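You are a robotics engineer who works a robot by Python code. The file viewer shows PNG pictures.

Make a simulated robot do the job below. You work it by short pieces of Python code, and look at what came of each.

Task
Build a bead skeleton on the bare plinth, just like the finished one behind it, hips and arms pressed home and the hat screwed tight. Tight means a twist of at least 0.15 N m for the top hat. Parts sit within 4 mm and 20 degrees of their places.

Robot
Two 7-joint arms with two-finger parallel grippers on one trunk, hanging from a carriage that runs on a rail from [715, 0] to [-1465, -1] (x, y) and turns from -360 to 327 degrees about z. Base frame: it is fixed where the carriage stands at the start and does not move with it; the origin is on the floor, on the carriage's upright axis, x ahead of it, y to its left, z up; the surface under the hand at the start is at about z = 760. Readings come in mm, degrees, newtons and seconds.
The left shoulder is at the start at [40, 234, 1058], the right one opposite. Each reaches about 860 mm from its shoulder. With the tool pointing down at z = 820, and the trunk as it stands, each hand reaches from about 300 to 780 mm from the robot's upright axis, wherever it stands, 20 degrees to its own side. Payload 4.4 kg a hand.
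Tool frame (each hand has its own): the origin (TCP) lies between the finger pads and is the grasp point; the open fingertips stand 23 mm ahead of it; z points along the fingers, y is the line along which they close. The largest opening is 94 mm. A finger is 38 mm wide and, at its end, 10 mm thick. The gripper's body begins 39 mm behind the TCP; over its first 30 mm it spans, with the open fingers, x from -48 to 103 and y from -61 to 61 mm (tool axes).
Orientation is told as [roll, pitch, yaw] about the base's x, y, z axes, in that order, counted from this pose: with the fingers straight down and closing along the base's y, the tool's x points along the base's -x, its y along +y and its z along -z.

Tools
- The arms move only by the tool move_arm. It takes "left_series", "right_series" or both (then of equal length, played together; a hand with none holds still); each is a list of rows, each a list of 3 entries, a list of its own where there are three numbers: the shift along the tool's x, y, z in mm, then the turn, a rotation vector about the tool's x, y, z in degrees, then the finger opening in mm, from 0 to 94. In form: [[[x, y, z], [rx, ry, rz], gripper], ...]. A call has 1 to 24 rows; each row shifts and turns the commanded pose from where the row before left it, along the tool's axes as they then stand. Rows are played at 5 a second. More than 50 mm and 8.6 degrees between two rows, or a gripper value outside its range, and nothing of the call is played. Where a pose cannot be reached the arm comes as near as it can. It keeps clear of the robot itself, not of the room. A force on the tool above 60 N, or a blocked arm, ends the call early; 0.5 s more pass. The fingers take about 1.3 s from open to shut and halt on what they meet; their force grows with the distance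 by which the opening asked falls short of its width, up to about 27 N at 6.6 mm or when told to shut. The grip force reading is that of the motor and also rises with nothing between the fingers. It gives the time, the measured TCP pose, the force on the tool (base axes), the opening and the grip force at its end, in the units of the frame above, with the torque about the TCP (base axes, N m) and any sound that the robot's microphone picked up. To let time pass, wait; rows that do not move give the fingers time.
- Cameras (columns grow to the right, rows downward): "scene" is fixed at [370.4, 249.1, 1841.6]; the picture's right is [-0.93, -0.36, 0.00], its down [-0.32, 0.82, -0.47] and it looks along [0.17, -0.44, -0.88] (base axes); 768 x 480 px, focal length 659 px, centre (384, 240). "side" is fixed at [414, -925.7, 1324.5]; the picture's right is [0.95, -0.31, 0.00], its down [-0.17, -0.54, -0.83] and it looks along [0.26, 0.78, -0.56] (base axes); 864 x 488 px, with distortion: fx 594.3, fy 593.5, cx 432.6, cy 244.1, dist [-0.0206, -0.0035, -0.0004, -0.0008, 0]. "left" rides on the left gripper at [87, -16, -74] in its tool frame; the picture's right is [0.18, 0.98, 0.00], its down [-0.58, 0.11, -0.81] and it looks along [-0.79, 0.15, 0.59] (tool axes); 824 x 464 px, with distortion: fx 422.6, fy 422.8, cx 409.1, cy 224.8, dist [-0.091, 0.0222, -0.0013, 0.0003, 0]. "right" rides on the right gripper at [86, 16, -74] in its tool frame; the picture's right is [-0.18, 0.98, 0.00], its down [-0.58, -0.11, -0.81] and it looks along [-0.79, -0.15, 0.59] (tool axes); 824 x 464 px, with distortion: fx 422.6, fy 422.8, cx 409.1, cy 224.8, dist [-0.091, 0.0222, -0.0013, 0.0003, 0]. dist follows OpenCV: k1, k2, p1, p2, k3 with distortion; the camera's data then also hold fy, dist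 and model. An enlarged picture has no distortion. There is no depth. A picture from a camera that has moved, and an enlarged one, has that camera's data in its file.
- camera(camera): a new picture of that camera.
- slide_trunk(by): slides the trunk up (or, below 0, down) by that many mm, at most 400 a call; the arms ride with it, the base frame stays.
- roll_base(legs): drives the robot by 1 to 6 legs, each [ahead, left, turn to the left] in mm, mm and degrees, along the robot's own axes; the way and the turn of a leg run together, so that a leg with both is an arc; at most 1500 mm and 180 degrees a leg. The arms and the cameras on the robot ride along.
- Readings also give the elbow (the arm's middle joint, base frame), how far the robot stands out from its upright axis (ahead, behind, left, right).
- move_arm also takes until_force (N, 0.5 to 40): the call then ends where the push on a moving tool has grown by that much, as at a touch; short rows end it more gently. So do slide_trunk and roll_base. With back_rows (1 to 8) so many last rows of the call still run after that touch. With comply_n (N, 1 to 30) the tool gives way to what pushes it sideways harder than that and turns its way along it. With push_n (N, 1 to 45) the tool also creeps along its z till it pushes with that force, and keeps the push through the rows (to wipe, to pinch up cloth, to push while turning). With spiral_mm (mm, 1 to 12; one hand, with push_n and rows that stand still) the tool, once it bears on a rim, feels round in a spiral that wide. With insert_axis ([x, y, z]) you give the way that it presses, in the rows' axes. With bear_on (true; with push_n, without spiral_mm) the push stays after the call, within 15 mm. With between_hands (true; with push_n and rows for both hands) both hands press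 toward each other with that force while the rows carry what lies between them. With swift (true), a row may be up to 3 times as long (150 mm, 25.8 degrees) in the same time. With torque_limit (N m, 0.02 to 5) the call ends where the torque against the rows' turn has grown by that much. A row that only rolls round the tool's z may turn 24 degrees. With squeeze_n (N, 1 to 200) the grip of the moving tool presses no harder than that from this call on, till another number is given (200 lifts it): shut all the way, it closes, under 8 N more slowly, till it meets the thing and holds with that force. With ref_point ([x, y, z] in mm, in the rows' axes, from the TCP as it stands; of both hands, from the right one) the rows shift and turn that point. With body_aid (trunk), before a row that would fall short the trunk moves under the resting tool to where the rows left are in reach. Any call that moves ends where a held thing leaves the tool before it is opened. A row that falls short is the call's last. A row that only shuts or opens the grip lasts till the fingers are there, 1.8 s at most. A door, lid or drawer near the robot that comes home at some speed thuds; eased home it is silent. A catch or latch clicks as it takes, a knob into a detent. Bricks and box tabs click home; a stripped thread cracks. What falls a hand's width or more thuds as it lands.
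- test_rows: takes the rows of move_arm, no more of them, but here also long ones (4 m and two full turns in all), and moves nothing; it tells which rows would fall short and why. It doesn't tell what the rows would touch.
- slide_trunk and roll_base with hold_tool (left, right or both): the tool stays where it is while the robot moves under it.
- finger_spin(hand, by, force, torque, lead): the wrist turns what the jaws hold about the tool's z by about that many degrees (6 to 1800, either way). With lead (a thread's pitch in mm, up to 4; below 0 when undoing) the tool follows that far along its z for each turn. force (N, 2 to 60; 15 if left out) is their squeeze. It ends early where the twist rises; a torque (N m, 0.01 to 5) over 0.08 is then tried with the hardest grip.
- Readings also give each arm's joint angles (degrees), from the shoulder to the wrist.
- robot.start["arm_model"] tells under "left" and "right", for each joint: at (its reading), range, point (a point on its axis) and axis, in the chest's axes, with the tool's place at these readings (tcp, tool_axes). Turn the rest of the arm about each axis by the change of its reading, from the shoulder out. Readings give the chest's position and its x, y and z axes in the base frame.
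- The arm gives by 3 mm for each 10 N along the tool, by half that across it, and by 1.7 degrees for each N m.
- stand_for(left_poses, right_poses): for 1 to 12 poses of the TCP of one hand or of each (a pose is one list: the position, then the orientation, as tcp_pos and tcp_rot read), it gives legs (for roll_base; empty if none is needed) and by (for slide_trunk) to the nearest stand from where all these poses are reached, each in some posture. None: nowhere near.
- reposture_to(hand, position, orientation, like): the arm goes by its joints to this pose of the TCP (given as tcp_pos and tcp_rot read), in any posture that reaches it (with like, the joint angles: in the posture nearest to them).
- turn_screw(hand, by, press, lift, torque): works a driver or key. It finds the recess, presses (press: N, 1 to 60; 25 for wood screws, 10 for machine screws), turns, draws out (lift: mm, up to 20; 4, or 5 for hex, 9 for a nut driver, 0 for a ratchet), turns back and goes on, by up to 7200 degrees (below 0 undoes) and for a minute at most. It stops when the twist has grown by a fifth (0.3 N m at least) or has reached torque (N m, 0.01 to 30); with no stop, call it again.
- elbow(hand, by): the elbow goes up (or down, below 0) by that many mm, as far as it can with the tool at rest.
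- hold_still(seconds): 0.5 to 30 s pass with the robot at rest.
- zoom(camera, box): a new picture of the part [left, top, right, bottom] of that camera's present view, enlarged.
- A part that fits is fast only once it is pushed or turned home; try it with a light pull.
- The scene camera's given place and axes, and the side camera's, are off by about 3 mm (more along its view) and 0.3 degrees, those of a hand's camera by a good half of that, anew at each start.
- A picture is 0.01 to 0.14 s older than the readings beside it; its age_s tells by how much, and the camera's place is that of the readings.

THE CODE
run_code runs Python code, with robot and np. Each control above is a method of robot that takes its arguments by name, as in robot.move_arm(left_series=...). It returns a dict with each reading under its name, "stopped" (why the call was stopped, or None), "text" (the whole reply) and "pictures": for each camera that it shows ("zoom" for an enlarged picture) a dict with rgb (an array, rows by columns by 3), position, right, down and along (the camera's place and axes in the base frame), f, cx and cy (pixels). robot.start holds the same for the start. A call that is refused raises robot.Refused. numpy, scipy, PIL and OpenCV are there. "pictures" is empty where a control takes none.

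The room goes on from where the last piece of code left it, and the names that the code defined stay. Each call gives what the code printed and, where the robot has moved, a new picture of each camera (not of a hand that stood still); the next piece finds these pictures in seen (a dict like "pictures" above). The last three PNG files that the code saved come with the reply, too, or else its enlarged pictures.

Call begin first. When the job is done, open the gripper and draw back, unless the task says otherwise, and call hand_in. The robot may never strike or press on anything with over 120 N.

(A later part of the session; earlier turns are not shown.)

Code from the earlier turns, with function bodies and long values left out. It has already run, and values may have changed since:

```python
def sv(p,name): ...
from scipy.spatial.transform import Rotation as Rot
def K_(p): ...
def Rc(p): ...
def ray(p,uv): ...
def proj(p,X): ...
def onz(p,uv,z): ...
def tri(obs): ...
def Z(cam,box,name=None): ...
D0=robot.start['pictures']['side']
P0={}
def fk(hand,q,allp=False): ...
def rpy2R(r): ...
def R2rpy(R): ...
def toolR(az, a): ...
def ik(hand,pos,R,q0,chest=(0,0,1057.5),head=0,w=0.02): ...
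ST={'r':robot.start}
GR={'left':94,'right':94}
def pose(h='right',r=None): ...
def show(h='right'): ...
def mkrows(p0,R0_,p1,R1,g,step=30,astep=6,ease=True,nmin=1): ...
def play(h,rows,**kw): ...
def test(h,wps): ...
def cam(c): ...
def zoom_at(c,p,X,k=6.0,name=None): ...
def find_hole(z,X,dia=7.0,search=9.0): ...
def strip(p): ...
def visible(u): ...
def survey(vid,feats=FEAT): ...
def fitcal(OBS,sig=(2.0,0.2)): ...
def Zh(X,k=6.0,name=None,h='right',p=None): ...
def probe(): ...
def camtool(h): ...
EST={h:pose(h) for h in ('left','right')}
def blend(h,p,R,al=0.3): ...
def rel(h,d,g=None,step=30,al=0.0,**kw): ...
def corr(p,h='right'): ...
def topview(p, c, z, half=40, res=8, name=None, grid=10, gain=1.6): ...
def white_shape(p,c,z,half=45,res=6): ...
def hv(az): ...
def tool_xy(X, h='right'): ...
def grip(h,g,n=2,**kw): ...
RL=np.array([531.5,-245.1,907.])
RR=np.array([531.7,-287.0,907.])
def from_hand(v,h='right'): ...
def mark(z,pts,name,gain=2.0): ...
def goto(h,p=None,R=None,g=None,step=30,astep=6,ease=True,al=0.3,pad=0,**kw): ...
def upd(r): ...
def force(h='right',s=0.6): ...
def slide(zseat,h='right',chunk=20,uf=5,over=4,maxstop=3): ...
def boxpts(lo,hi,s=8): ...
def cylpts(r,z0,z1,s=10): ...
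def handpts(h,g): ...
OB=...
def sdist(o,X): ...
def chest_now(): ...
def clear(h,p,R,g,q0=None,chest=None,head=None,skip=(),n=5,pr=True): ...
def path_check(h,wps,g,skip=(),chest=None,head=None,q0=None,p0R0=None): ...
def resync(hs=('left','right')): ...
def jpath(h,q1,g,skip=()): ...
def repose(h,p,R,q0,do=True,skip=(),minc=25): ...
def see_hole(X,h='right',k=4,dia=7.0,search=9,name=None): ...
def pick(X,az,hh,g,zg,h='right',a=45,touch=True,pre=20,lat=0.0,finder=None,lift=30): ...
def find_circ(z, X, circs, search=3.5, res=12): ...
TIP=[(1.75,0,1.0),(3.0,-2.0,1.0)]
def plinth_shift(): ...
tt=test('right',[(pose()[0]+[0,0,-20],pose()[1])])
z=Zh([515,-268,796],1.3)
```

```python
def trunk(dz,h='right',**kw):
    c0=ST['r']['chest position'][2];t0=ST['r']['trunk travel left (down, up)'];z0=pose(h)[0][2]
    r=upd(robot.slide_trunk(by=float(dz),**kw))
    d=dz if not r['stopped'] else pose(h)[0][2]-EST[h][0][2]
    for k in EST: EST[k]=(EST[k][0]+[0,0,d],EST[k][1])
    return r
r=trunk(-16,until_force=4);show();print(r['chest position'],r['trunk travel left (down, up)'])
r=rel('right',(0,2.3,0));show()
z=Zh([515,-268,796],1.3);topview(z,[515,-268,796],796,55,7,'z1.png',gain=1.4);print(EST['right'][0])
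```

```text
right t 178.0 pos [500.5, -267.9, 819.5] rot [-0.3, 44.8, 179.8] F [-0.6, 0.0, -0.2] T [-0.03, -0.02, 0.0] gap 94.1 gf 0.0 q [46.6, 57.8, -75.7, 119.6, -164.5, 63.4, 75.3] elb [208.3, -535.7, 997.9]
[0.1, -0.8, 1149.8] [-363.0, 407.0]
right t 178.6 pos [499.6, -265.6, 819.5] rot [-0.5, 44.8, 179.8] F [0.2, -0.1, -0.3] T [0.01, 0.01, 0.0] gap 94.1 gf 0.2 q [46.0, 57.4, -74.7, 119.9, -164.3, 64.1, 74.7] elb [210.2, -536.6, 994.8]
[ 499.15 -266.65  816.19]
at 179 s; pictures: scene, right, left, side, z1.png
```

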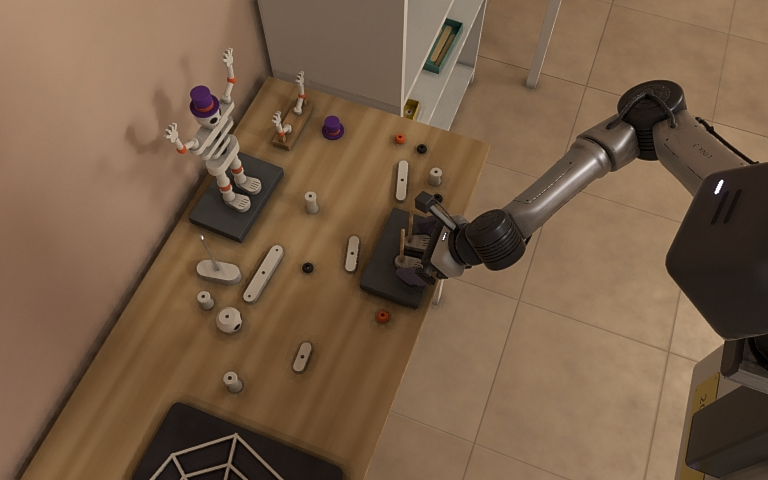

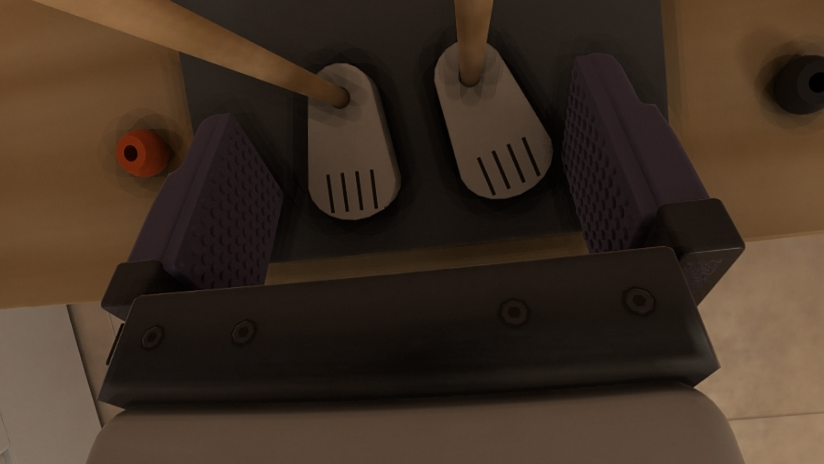

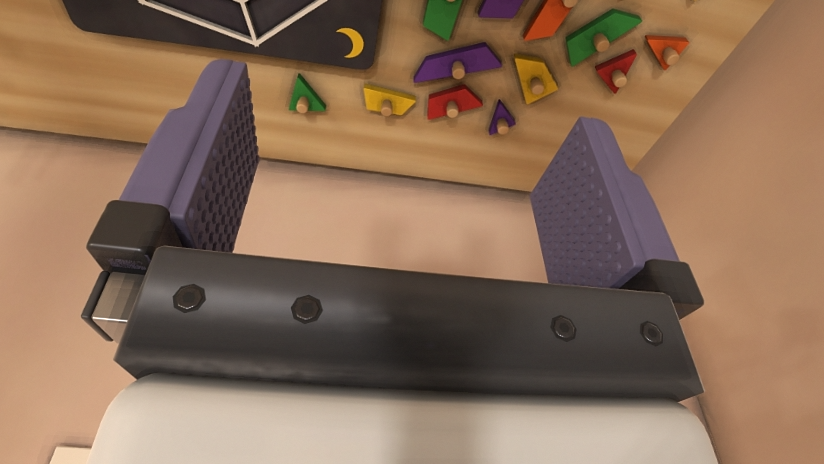

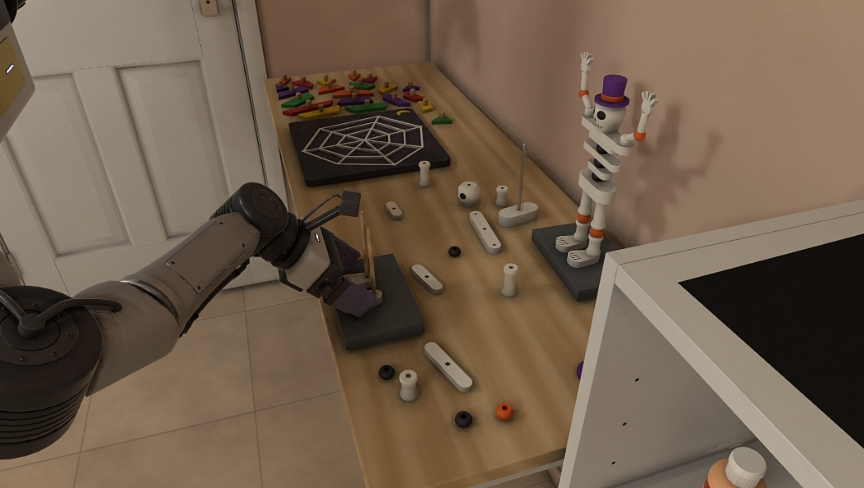

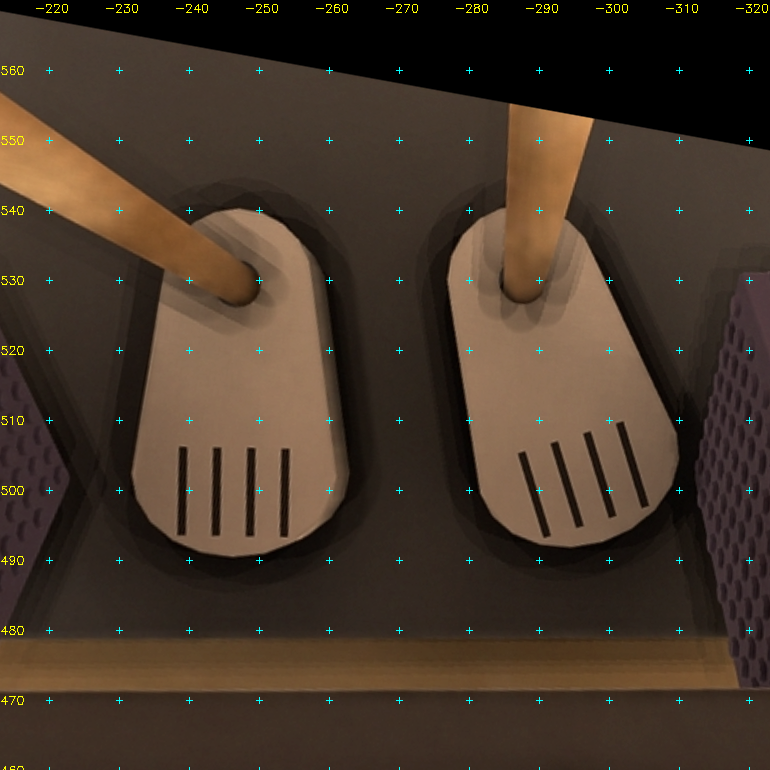

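```python
for g in (88,84,80,76.5,73):
    r=grip('right',g,2)
show()
r=grip('right',90,2)
z=Zh([515,-268,796],1.3);topview(z,[515,-268,796],796,55,7,'z1.png',gain=1.4)
r=rel('right',(0,0,30),step=8,until_force=5);r=rel('right',(0,0,130),step=25,al=0.4);show()
```

```text
right t 182.5 pos [499.2, -265.7, 819.1] rot [-0.2, 44.9, 179.8] F [-0.8, 0.0, -0.2] T [-0.01, 0.0, -0.02] gap 72.9 gf 0.1 q [46.0, 57.4, -74.7, 119.9, -164.3, 64.1, 74.7] elb [210.2, -536.6, 994.8]
right t 187.1 pos [499.6, -265.9, 977.6] rot [-0.2, 44.9, 179.8] F [-0.3, 0.2, -0.2] T [-0.03, -0.02, 0.02] gap 90.1 gf 0.0 q [59.5, 61.0, -64.3, 130.9, -142.6, 79.0, 66.8] elb [223.7, -549.1, 1053.8]
at 187 s; pictures: scene, right, side, z1.png
```

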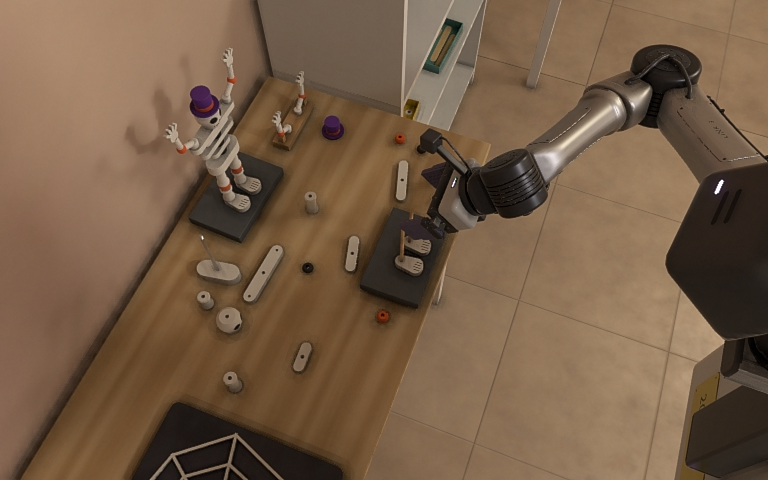

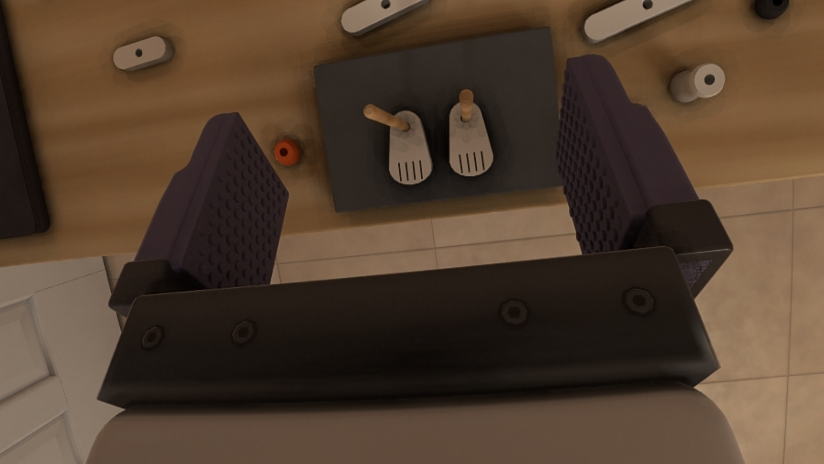

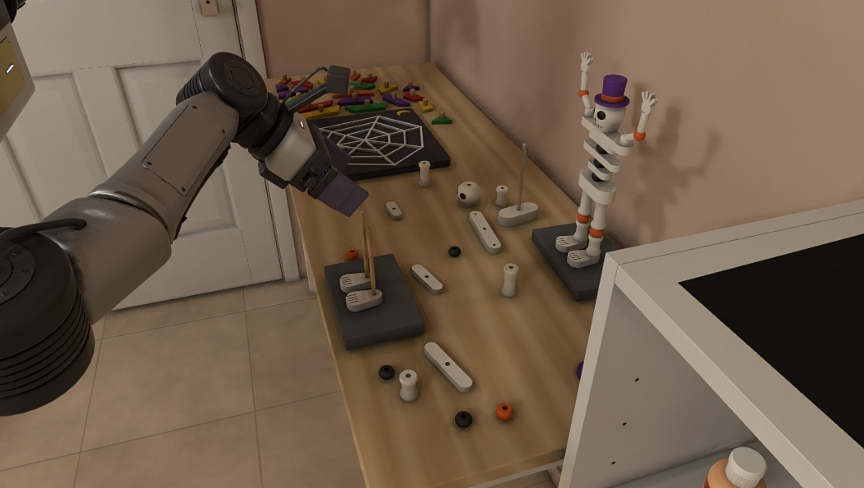

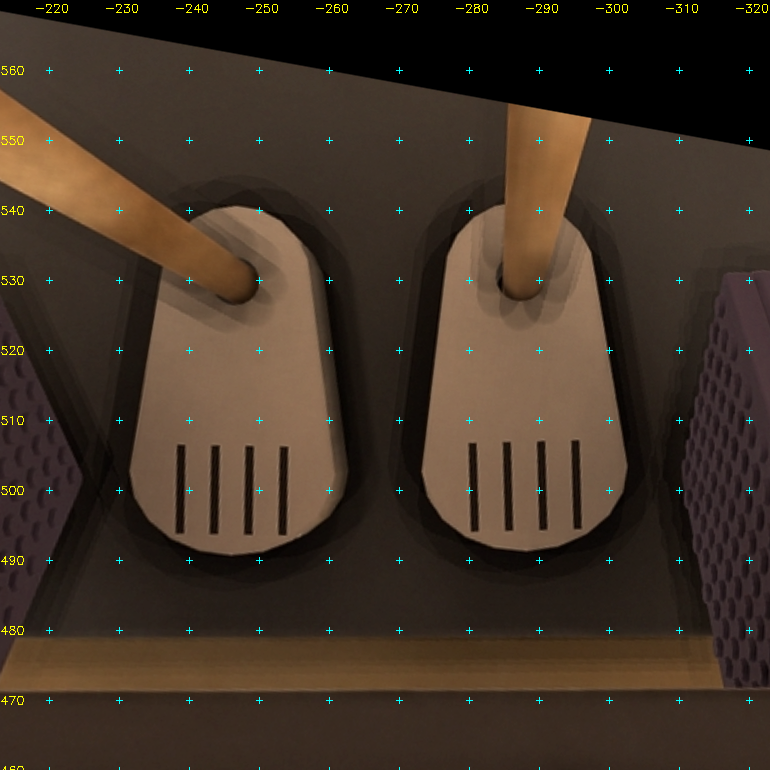

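```python
OB['feet']=('b',[490,-303,783],[542,-230,797])
def ok(h,wps):
    t=test(h,wps)
    if 'every row' not in t: raise RuntimeError(t)
def travel(h,wps,g=None,skip=(),minc=3,step=30,astep=5,check=True):
    if g is not None: GR[h]=g
    ok(h,wps)
    if check:
        q=np.array(ST['r'][h+'_joint angles']);p0,Ra=EST[h];W={}
        for p,R in wps:
            p=np.array(p,float);rv=Rot.from_matrix(Ra.T@R).as_rotvec();n=int(max(np.linalg.norm(p-p0)/25,np.linalg.norm(rv)/0.15))+1
            for s in np.linspace(0,1,n+1)[1:]:
                q,e,L=clear(h,p0+(p-p0)*s,Ra@Rot.from_rotvec(rv*s).as_matrix(),GR[h],q,skip=skip,pr=False)
                for d,k,on in L[:6]: W[k+'-'+on]=min(W.get(k+'-'+on,999),d)
            p0,Ra=p,R
        print('  clear',sorted((v,k) for k,v in W.items())[:4])
        if min(W.values())<minc: raise RuntimeError('path not clear')
    for p,R in wps:
        r=goto(h,p,R,step=step,astep=astep,al=0.35)
        if r['stopped']: raise RuntimeError('travel stopped')
    return r
sB_=P0['shinB'].copy();sB_[2]=794
t=sB_-hv(20)*5
ok('right',[((t[0],t[1],980),toolR(20,45)),((t[0],t[1],790),toolR(20,45))])
clear('right',(t[0],t[1],790.5),toolR(20,45),31,skip=('shinB',))
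travel('right',[((t[0],t[1],980),toolR(20,45)),((t[0],t[1],880),toolR(20,45))],g=50);show()
X,dd=see_hole(sB_);print(X,dd)
z=Zh(X,3);mark(z,[(X,7,(0,255,0)),(X,17,(255,0,0))],'z1.png',1.4)
```

```text
q [  50.   72.  -80.   95. -117.   19.   15.] err 0.0 elb [ 151. -583. 1059.] [(8, 'fing', 'blackB'), (13, 'fing', 'ribL'), (33, 'body', 'table'), (36, 'fing', 'blackC'), (43, 'body', 'blackB')]
  clear [(44, 'fing-skel'), (57, 'fing-shinB'), (75, 'fing-blackB'), (83, 'fing-blackC')]
right t 190.5 pos [531.6, -449.9, 880.3] rot [-0.4, 45.0, -160.4] F [0.4, -1.0, 0.8] T [0.02, 0.02, -0.02] gap 50.1 gf 0.1 q [52.2, 78.1, -70.8, 103.3, -108.9, 29.7, 10.5] elb [129.5, -597.4, 1089.7]
[ 534.88 -446.42  794.  ] 7.005613370536577
at 191 s; pictures: scene, right, side, z1.png
```

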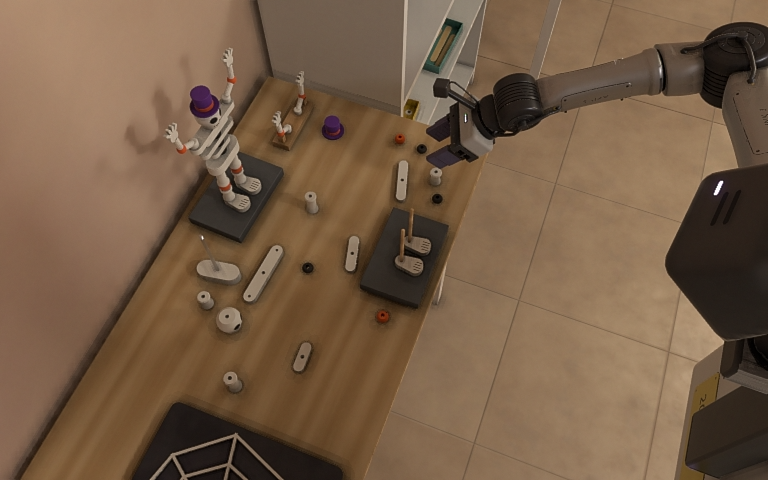

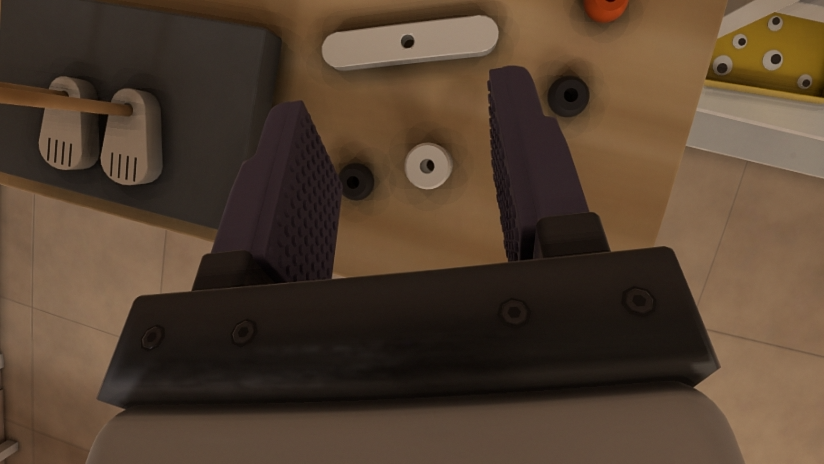

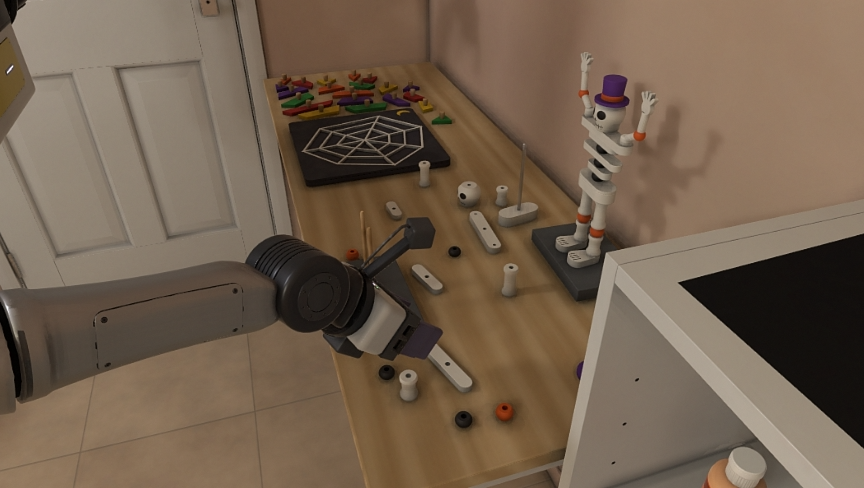

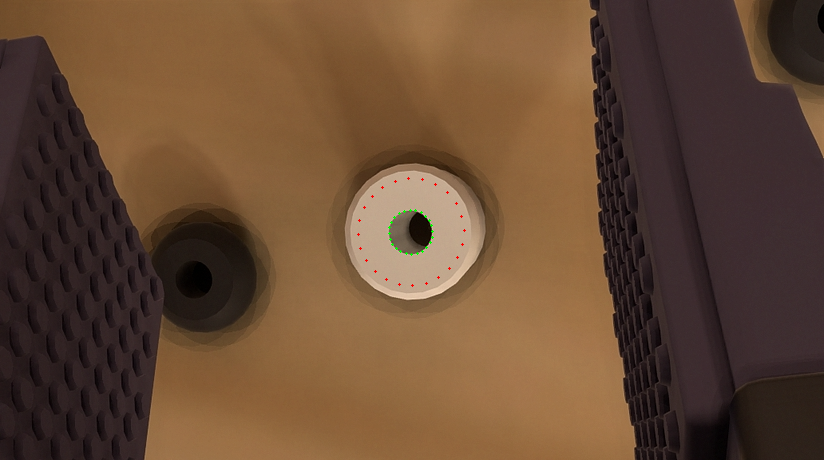

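```python
def circfinder(circs,h='right',search=4,k=4):
    def f(X):
        z=Zh(X,k,None,h);Y,sc=find_circ(z,X,circs,search)
        if sc<2.2: sv(z,'miss.png');raise RuntimeError('circle not seen %.1f'%sc)
        return Y
    return f
BONE=[(3.5,0,1.5),(9.7,0,1)]
HH=pick(X,20,5,32,790.5,pre=42,finder=circfinder(BONE));del OB['shinB']
def look_rod(T,HH,hgt,az,circs,h='right',back=23,tip=TIP,above=10,a=45):
    # part's bottom is hgt under its top hole HH
    zt=T[2]+above+hgt-HH[2]
    p=T-hv(az)*(HH[0]+back)-hv(az+90)*HH[1];p[2]=zt
    return p,toolR(az,a)
p,R=look_rod(RR,HH,34,0,BONE)
P=EST['right'][0]
travel('right',[((P[0],P[1],975),EST['right'][1]),((p[0],p[1],975),R)]);goto('right',p,R,step=6,pad=2);show()
def measure(T,HH,circs,h='right',tip=TIP,name='z1.png',search=3.5):
    H=from_hand(HH,h);z=Zh((H+T)/2,3.5,None,h);H2,s1=find_circ(z,H,circs,2.5);T2,s2=find_circ(z,T,tip,search)
    print('  hole',tool_xy(H2,h),round(s1,1),'tip',T2,round(s2,1))
    mark(z,[(H2,7,(0,255,0)),(T2,2*tip[0][0],(255,0,0))],name,1.5)
    return T2,tool_xy(H2,h)
T,HH=measure(RR,HH,BONE)
zoom_at('side',D0,T+[-10,0,15],6,'z2.png')
```

```text
seen [ 535.96 -447.08  794.  ] [  5.71  -1.21 -38.6 ]
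STOPPED: stopped in row 9 (right hand): the force on the tool changed by as much as was asked; the comma
  touch at 790.0 expected 789.5
  before grip [ 3.75 -0.26  3.35]
right t 200.8 pos [531.7, -447.5, 791.7] rot [0.3, 44.4, -159.9] F [-1.0, 0.0, 0.3] T [0.01, 0.02, 0.02] gap 19.3 gf 26.5 q [44.4, 72.0, -72.4, 95.5, -116.6, 21.5, 12.6] elb [145.7, -581.7, 1048.8]
  gripped [ 3.78 -0.18  3.35]
right t 202.2 pos [530.2, -449.4, 819.5] rot [0.3, 44.4, -159.9] F [0.1, -0.2, -0.3] T [0.0, -0.04, 0.01] gap 19.3 gf 26.5 q [46.0, 74.4, -71.2, 98.6, -114.6, 24.3, 12.1] elb [138.0, -587.7, 1063.9]
  clear [(42, 'fing-skel'), (45, 'fing-blackB'), (53, 'fing-ribL'), (68, 'fing-blackC')]
right t 207.5 pos [504.2, -285.8, 946.6] rot [-0.1, 45.3, -179.8] F [0.1, 0.7, -0.6] T [0.0, -0.02, 0.0] gap 19.3 gf 26.8 q [56.6, 63.7, -66.0, 128.6, -145.7, 72.7, 66.2] elb [209.1, -555.6, 1049.7]
  hole [ 3.78 -0.18  3.35] 4.5 tip [ 531.12 -286.92  907.  ] 10.2
at 208 s; pictures: scene, right, side, z1.png, z2.png
```

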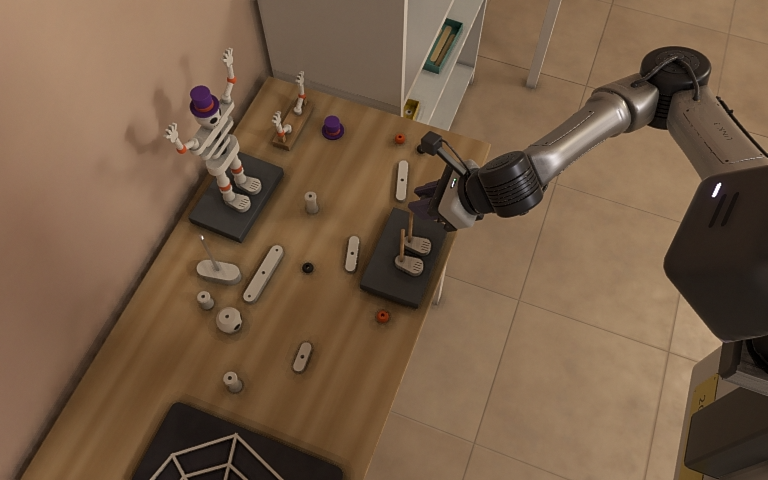

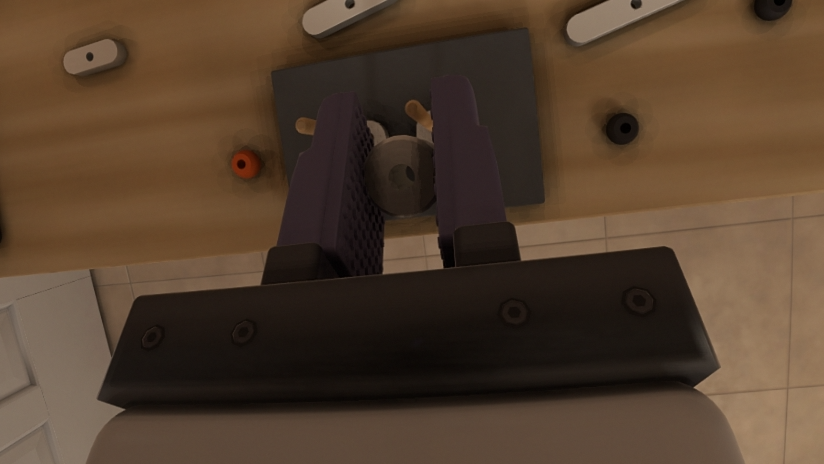

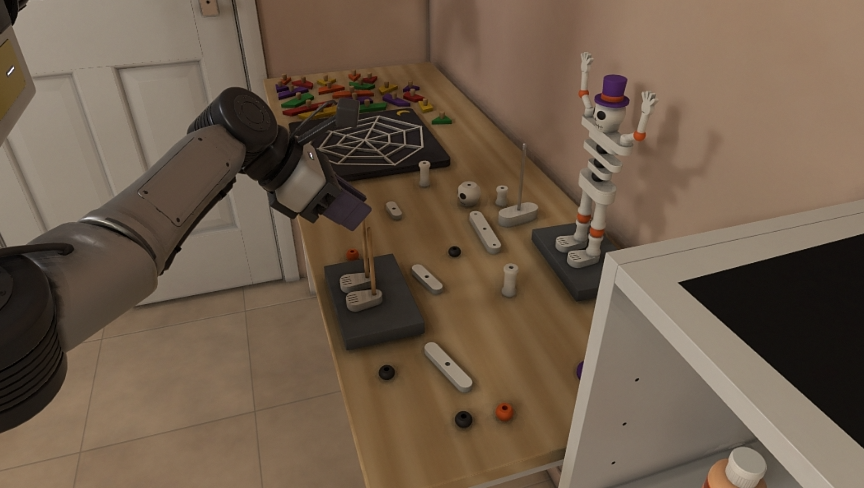

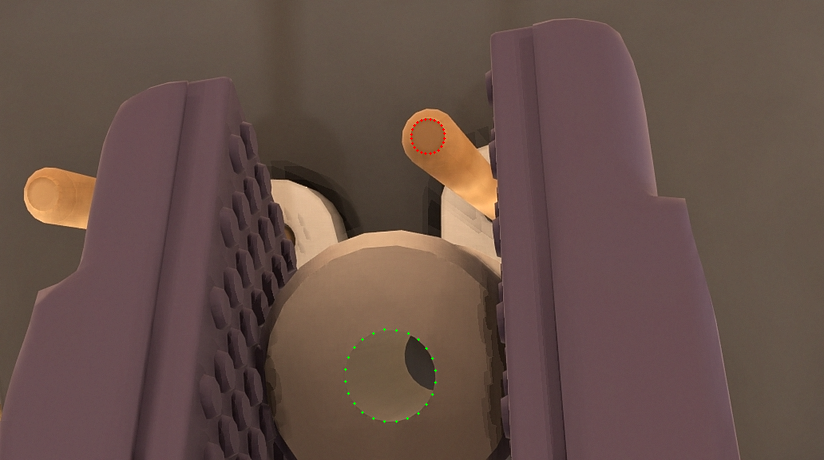

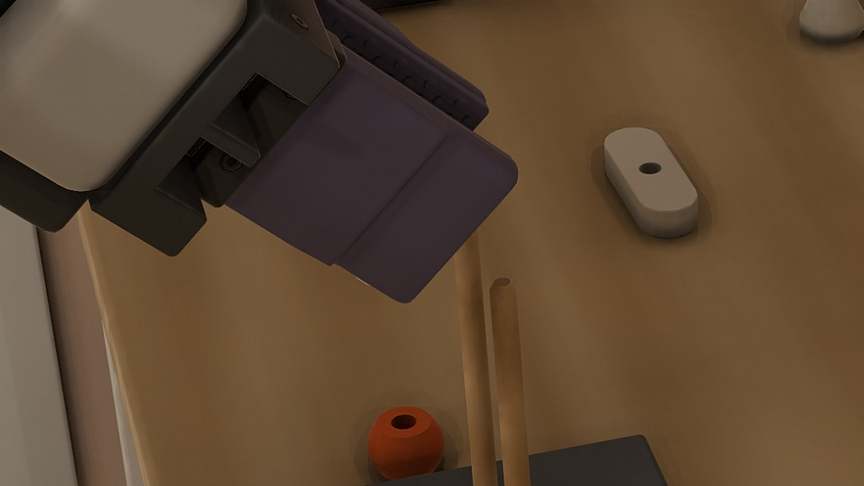

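```python
def Rz(d): return Rot.from_euler('z',d,degrees=True).as_matrix()
def az_of(R):
    f=R[:,2]+R[:,0];return np.degrees(np.arctan2(f[1],f[0]))
def level(Rp,az,h='right',n=2):
    Rt=Rz(az-az_of(Rp))@Rp
    for i in range(n):
        EST[h]=(EST[h][0],pose(h)[1])
        e=np.degrees(Rot.from_matrix(Rt@EST[h][1].T).as_rotvec())
        if np.linalg.norm(e[:2])<0.22: break
        goto(h,None,Rt,pad=1,al=0.0)
    EST[h]=(EST[h][0],pose(h)[1]);print('  tilt left',np.degrees(Rot.from_matrix(Rt@EST[h][1].T).as_rotvec()))
def thread(T,HH,hgt,seat,h='right',uf=4,tr=True,stop_above=0.0):
    d=T-from_hand(HH,h);rel(h,(d[0],d[1],0),step=8)
    zb=lambda: EST[h][0][2]+HH[2]-hgt
    r=rel(h,(0,0,T[2]+3-zb()),step=3,until_force=3)
    if r['stopped']: raise RuntimeError('touch above tip')
    r=rel(h,(0,0,-12),step=1.2,until_force=uf,ease=False);st=r['stopped'];F=force(h);print('  bottom',round(zb(),1),F)
    if st and zb()>T[2]-3.5: raise RuntimeError('hit the tip')
    return lower(HH,hgt,seat,h,tr=tr,F=F)
def lower(HH,hgt,seat,h='right',tr=True,uf=7,F=None,chunk=25,maxstop=4):
    zb=lambda: EST[h][0][2]+HH[2]-hgt
    ns=0
    while zb()>seat+2.5:
        if F is not None and np.hypot(F[0],F[1])>0.7: rel(h,np.r_[np.clip(F[:2]*0.2,-0.7,0.7),0])
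        dz=-min(chunk,zb()-seat-1.5)
        r=trunk(dz,h,until_force=uf) if tr else rel(h,(0,0,dz),step=3,until_force=uf,ease=False)
        st=r['stopped'];F=force(h);print('  bottom',round(zb(),1),pose(h)[0],F)
        if st:
            ns+=1
            if ns>=maxstop: raise RuntimeError('stuck on the rod')
    return True
Rp=rpy2R([0.3,44.4,-159.9])
level(Rp,0)
T,HH=measure(RR,HH,BONE)
thread(T,HH,34,796);show()
zoom_at('side',D0,[525,-275,820],5,'z2.png')
```

```text
tilt left [-0.   -0.    0.31]
  hole [ 3.78 -0.18  3.35] 4.5 tip [ 531.03 -286.83  907.  ] 10.1
  bottom 898.0 [ 0.37  0.47 -0.19]
  bottom 873.0 [ 527.8 -286.6  903.9] [ 0.17 -0.11  0.05]
  bottom 848.0 [ 528.  -286.1  878.1] [-0.16  0.12  0.03]
  bottom 823.0 [ 526.8 -286.7  853.5] [0.62 0.21 0.1 ]
  bottom 798.0 [ 527.5 -287.5  828.7] [-0.4   0.17 -0.15]
right t 224.2 pos [527.5, -287.5, 828.7] rot [0.4, 44.3, -180.0] F [0.4, -0.1, 1.1] T [0.03, 0.02, 0.01] gap 19.3 gf 26.6 q [55.6, 60.7, -66.7, 123.0, -146.8, 70.8, 64.6] elb [215.3, -546.1, 939.0]
at 224 s; pictures: scene, right, left, side, z1.png, z2.png
```

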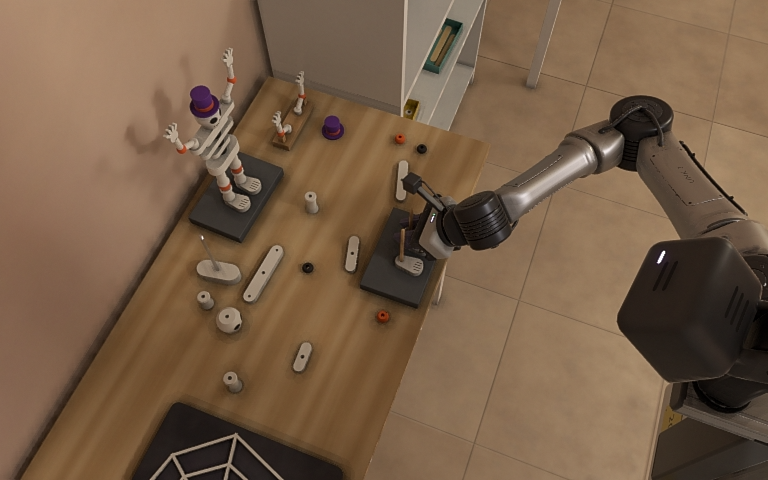

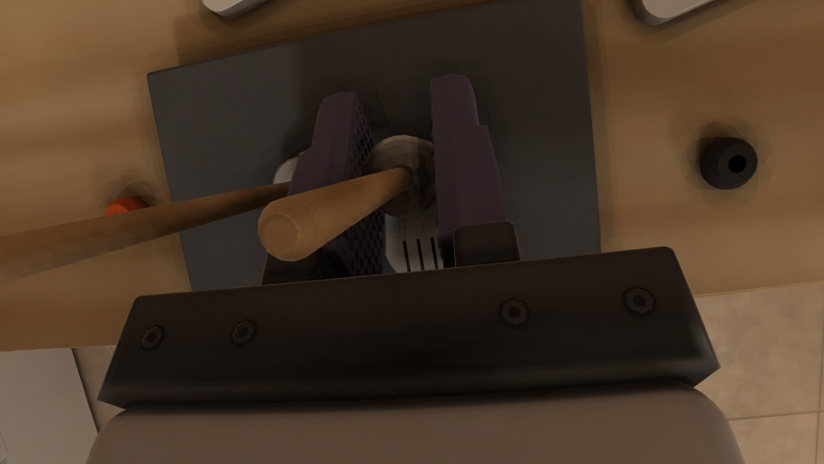

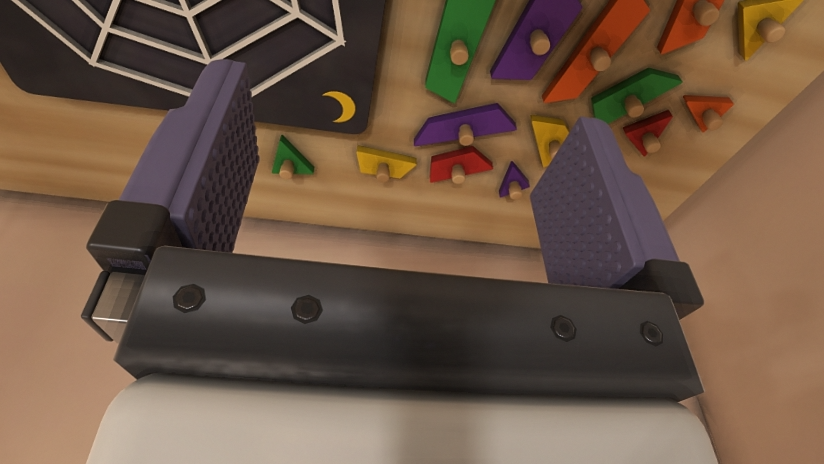

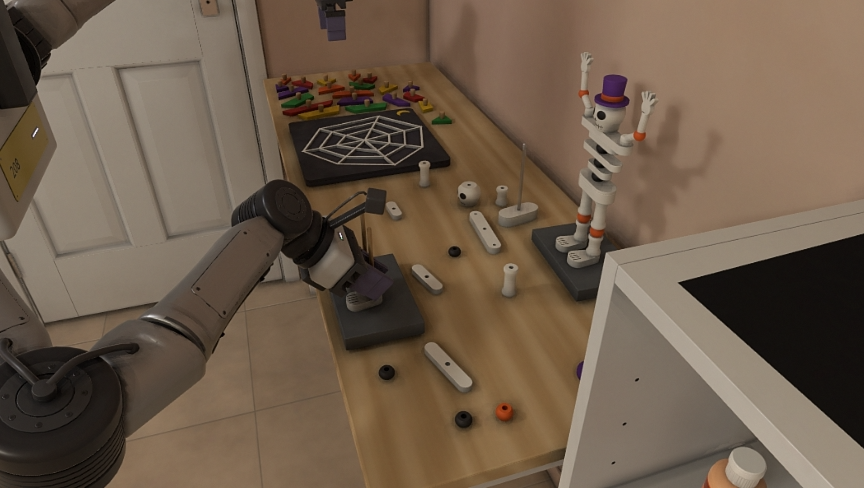

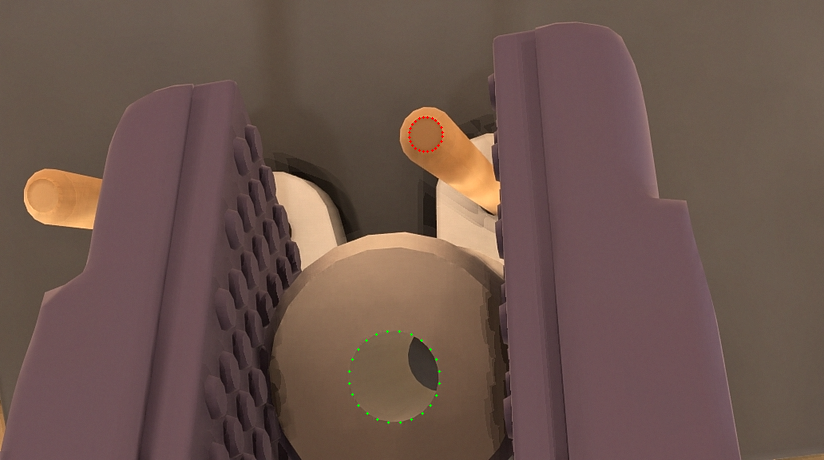

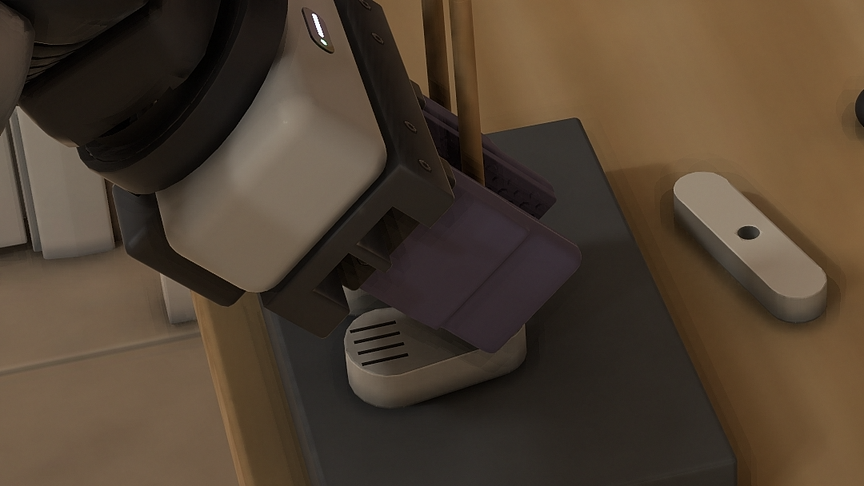

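```python
def setdown(HH,hgt,h='right',dist=6,uf=3):
    r=rel(h,(0,0,-dist),step=1.0,until_force=uf,ease=False);zb=EST[h][0][2]+HH[2]-hgt
    print('  set down, bottom at',round(zb,1),bool(r['stopped']));return bool(r['stopped']),zb
def release(g,up,h='right'):
    grip(h,g,3);r=trunk(min(up,60),h,until_force=5)
    if r['stopped']: raise RuntimeError('caught on the way up')
    if up>60: r=trunk(up-60,h)
    show(h)
print(setdown(HH,34))
release(27,115)
rel('right',(0,0,30),step=15)
OB['skel']=('b',[519,-299,783],[543,-234,908])
oB=P0['orangeB']+[-2,0,0];oB[2]=778
for az in (10,25,35):
    t=oB-hv(az)*4;print(az,test('right',[((t[0],t[1],975),toolR(az,45)),((t[0],t[1],789),toolR(az,45))]));clear('right',(t[0],t[1],790.5),toolR(az,45),32,skip=('orangeB',))
```

```text
STOPPED: stopped in row 5 (right hand): the force on the tool changed by as much as was asked; the comma
  set down, bottom at 796.2 True
(True, np.float64(796.25))
right t 232.6 pos [527.0, -287.9, 940.9] rot [0.4, 44.2, -180.0] F [0.2, 0.4, 0.0] T [0.0, 0.01, 0.0] gap 27.0 gf 0.0 q [55.4, 60.8, -66.8, 123.0, -147.0, 70.6, 64.6] elb [213.6, -547.2, 1053.1]
10 every row is in reach
  q [  42.   56.  -56.   67. -104.   29.   -9.] err 0.0 elb [ 205. -533. 1004.] [(15, 'fing', 'blackC'), (18, 'body', 'cab'), (18, 'fing', 'ribL'), (21, 'cam', 'cab'), (24, 'body', 'blackC')]
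25 every row is in reach
  q [ 36.  49. -33.  59. -93.  45. -44.] err 0.0 elb [ 209. -507.  966.] [(10, 'body', 'cab'), (11, 'fing', 'blackC'), (19, 'cam', 'cab'), (20, 'fing', 'ribL'), (24, 'body', 'blackC')]
35 every row is in reach
  q [ 37.  45. -26.  52. -91.  56. -61.] err 0.0 elb [ 226. -492.  961.] [(6, 'body', 'cab'), (8, 'fing', 'blackC'), (16, 'cam', 'cab'), (19, 'fing', 'ribL'), (24, 'body', 'blackC')]
at 234 s; pictures: scene, right, left, side
```

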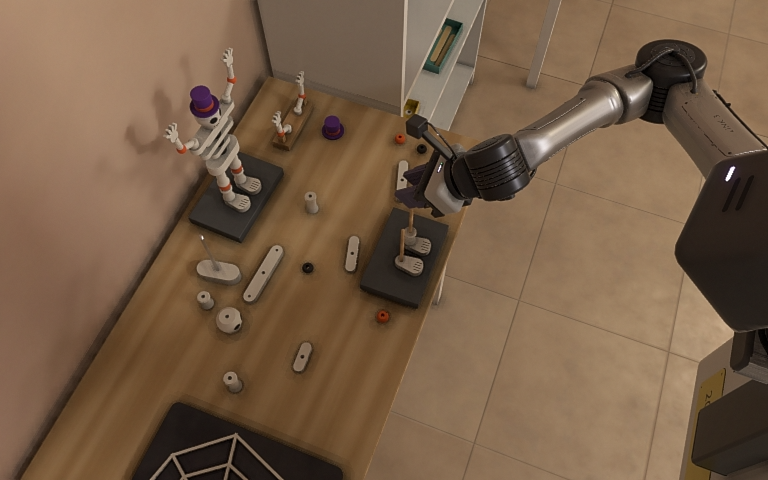

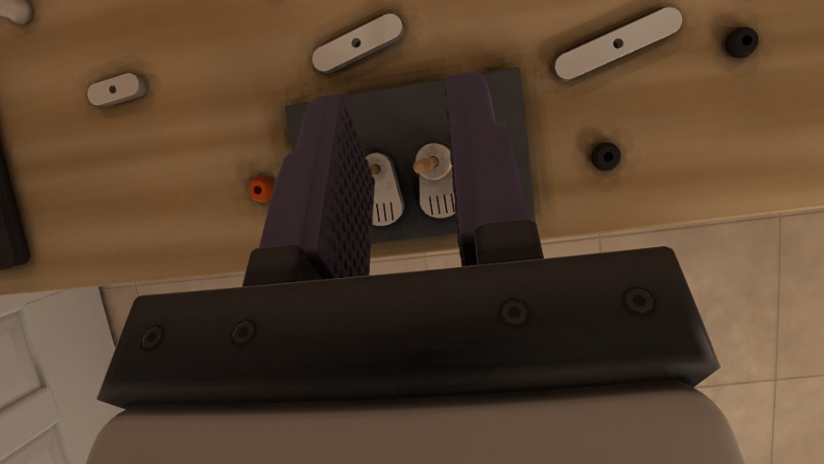

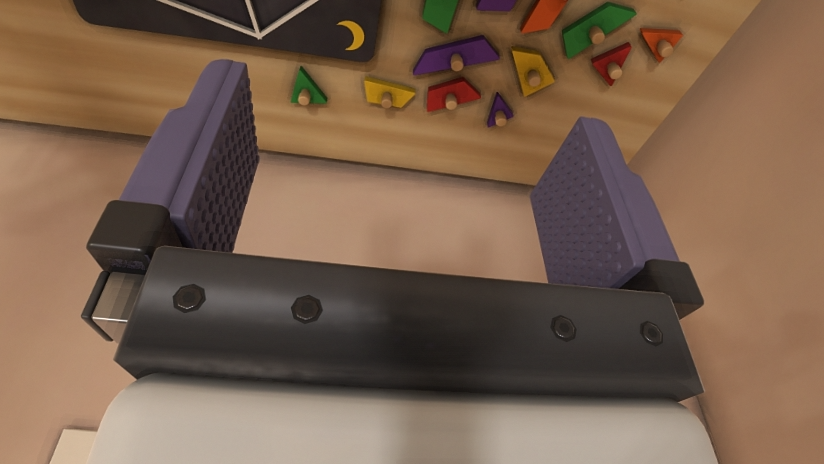

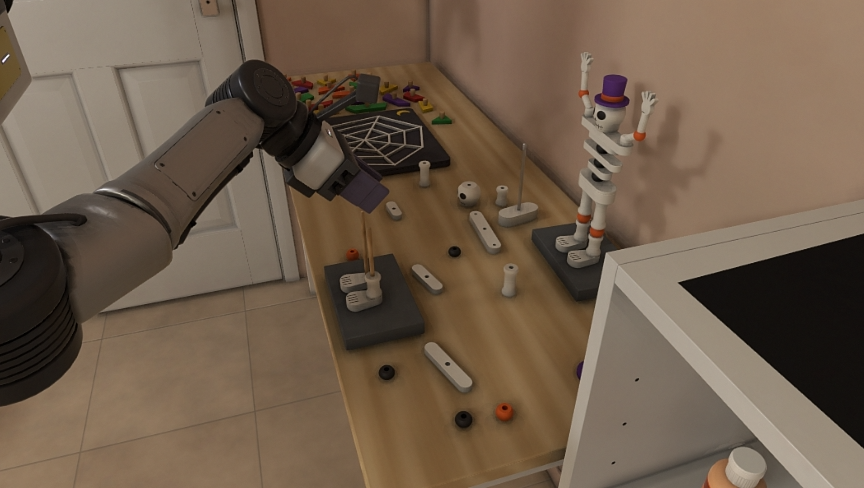

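```python
OB['cab']=('b',[652,-1300,0],[955,-592,1065])
t=oB-hv(5)*4
travel('right',[((t[0]-20,t[1]+30,975),toolR(5,45)),((t[0],t[1],875),toolR(5,45))],g=50);show()
ORA=[(3.5,0,1.5),(10.7,-9,1)]
z=Zh(oB,4);X,sc=find_circ(z,oB,ORA,5);print(X,sc)
mark(z,[(X,7,(0,255,0)),(X-[0,0,9],21.4,(255,0,0))],'z1.png',1.4)
```

```text
clear [(34, 'fing-skel'), (41, 'body-cab'), (42, 'fing-cab'), (43, 'cam-cab')]
right t 237.1 pos [631.3, -514.6, 874.3] rot [-0.1, 44.8, -175.2] F [0.3, -1.4, -0.4] T [-0.04, 0.02, -0.02] gap 50.2 gf 0.0 q [55.0, 64.2, -67.2, 77.7, -111.1, 33.7, 12.3] elb [203.7, -557.8, 1063.2]
[ 631.63 -511.87  778.  ] 7.6463470458984375
at 237 s; pictures: scene, right, side, z1.png
```

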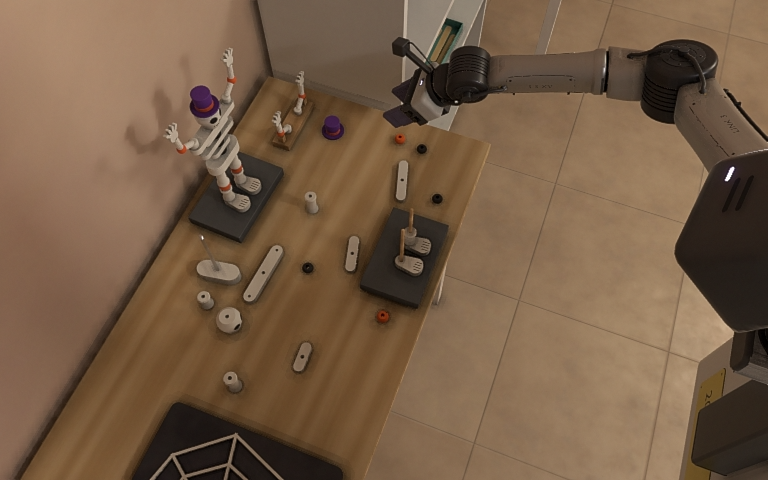

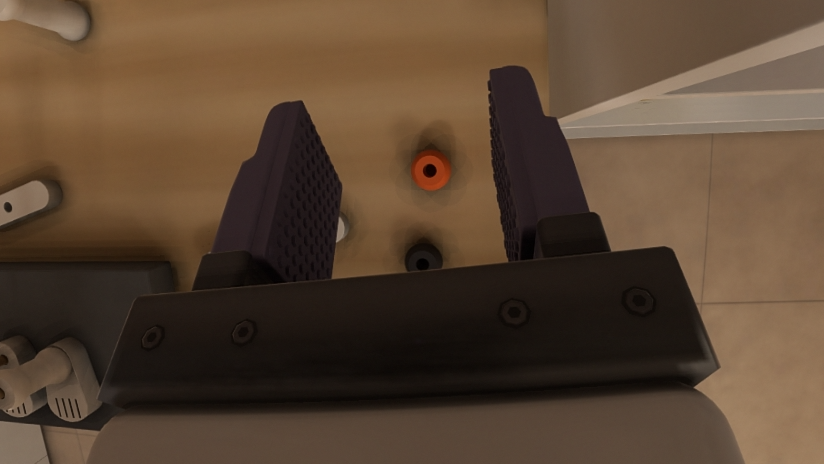

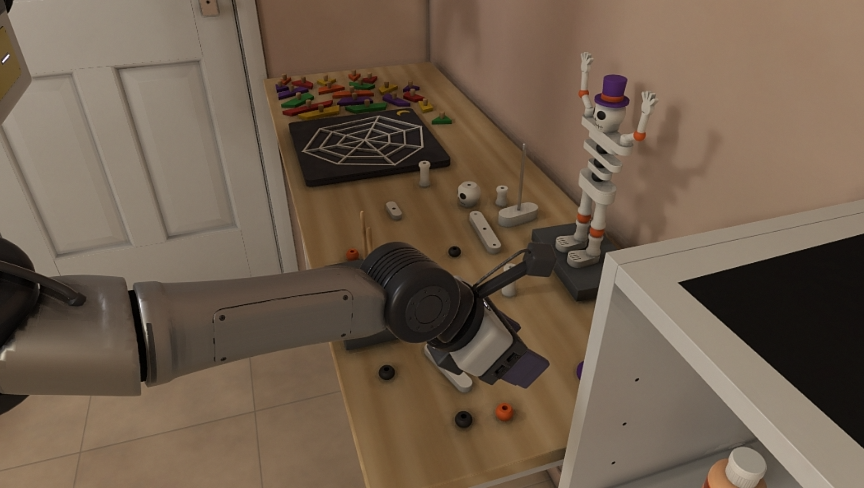

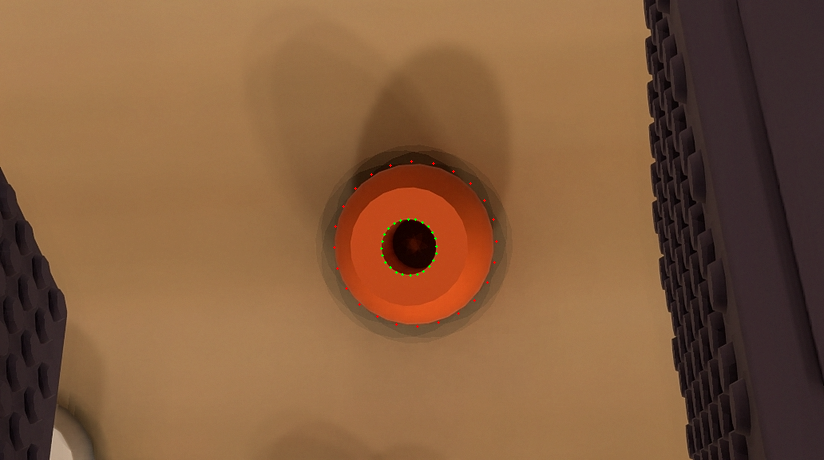

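```python
ORA=[(3.5,0,1.5),(7.35,0,1),(10.5,-8,0.7)]
X[2]=776
_pick=pick
def pick(*a,**k):
    h=k.get('h','right');lift=k.pop('lift',30)
    v=_pick(*a,lift=0,**k);Rp=pose(h)[1]
    if lift: rel(h,(0,0,lift),step=8);show(h)
    return v,Rp
HH,Rp=pick(X,5,3.5,32,790.5,pre=25,finder=circfinder(ORA));del OB['orangeB']
def to_rod(T,HH,hgt,az,Rp,circs,h='right',zc=975,via=(),tip=TIP,back=23,skip=()):
    p,_=look_rod(T,HH,hgt,az,circs,back=back);R=Rz(az-az_of(Rp))@Rp;P=EST[h][0];zc=max(zc,p[2]+12)
    travel(h,[((P[0],P[1],zc),EST[h][1])]+list(via)+[((p[0],p[1],zc),R)],skip=skip)
    goto(h,p,R,step=6,pad=1);level(Rp,az,h);show(h)
    return measure(T,HH,circs,h,tip)
T,HH=to_rod(RR,HH,16,0,Rp,ORA)
```

```text
seen [ 634.88 -512.28  776.  ] [  7.21  -0.67 -39.6 ]
STOPPED: stopped in row 7 (right hand): the force on the tool changed by as much as was asked; the comma
  touch at 788.9 expected 789.5
  before grip [  2.66  -0.4  -14.32]
right t 246.6 pos [630.1, -513.6, 791.6] rot [0.1, 45.1, -174.8] F [-0.7, 0.2, 0.6] T [-0.03, -0.04, -0.05] gap 18.3 gf 27.2 q [48.8, 58.6, -68.0, 68.9, -110.8, 24.8, 8.2] elb [213.3, -539.8, 1023.2]
  gripped [  2.51  -0.22 -14.32]
right t 247.9 pos [631.2, -511.6, 820.7] rot [0.1, 45.2, -174.8] F [0.5, 1.1, -0.3] T [0.0, -0.01, 0.02] gap 18.3 gf 27.4 q [50.4, 60.8, -66.9, 73.0, -112.3, 28.2, 10.7] elb [208.8, -547.6, 1037.6]
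  clear [(37, 'fing-skel'), (41, 'body-cab'), (42, 'cam-cab'), (52, 'fing-blackC')]
  (pose off by [ 5.11 -0.42  0.5 ] )
  tilt left [-0.    0.1  -0.43]
right t 254.4 pos [501.9, -287.1, 946.3] rot [0.1, 45.2, -179.5] F [-0.3, -0.1, -0.3] T [-0.01, 0.01, -0.02] gap 18.3 gf 27.1 q [54.0, 63.4, -66.0, 128.2, -148.2, 71.4, 66.5] elb [204.1, -555.6, 1057.4]
  hole [  2.59  -0.22 -14.32] 4.3 tip [ 533.7  -287.42  907.  ] 7.3
at 254 s; pictures: scene, right, side, z1.png
```

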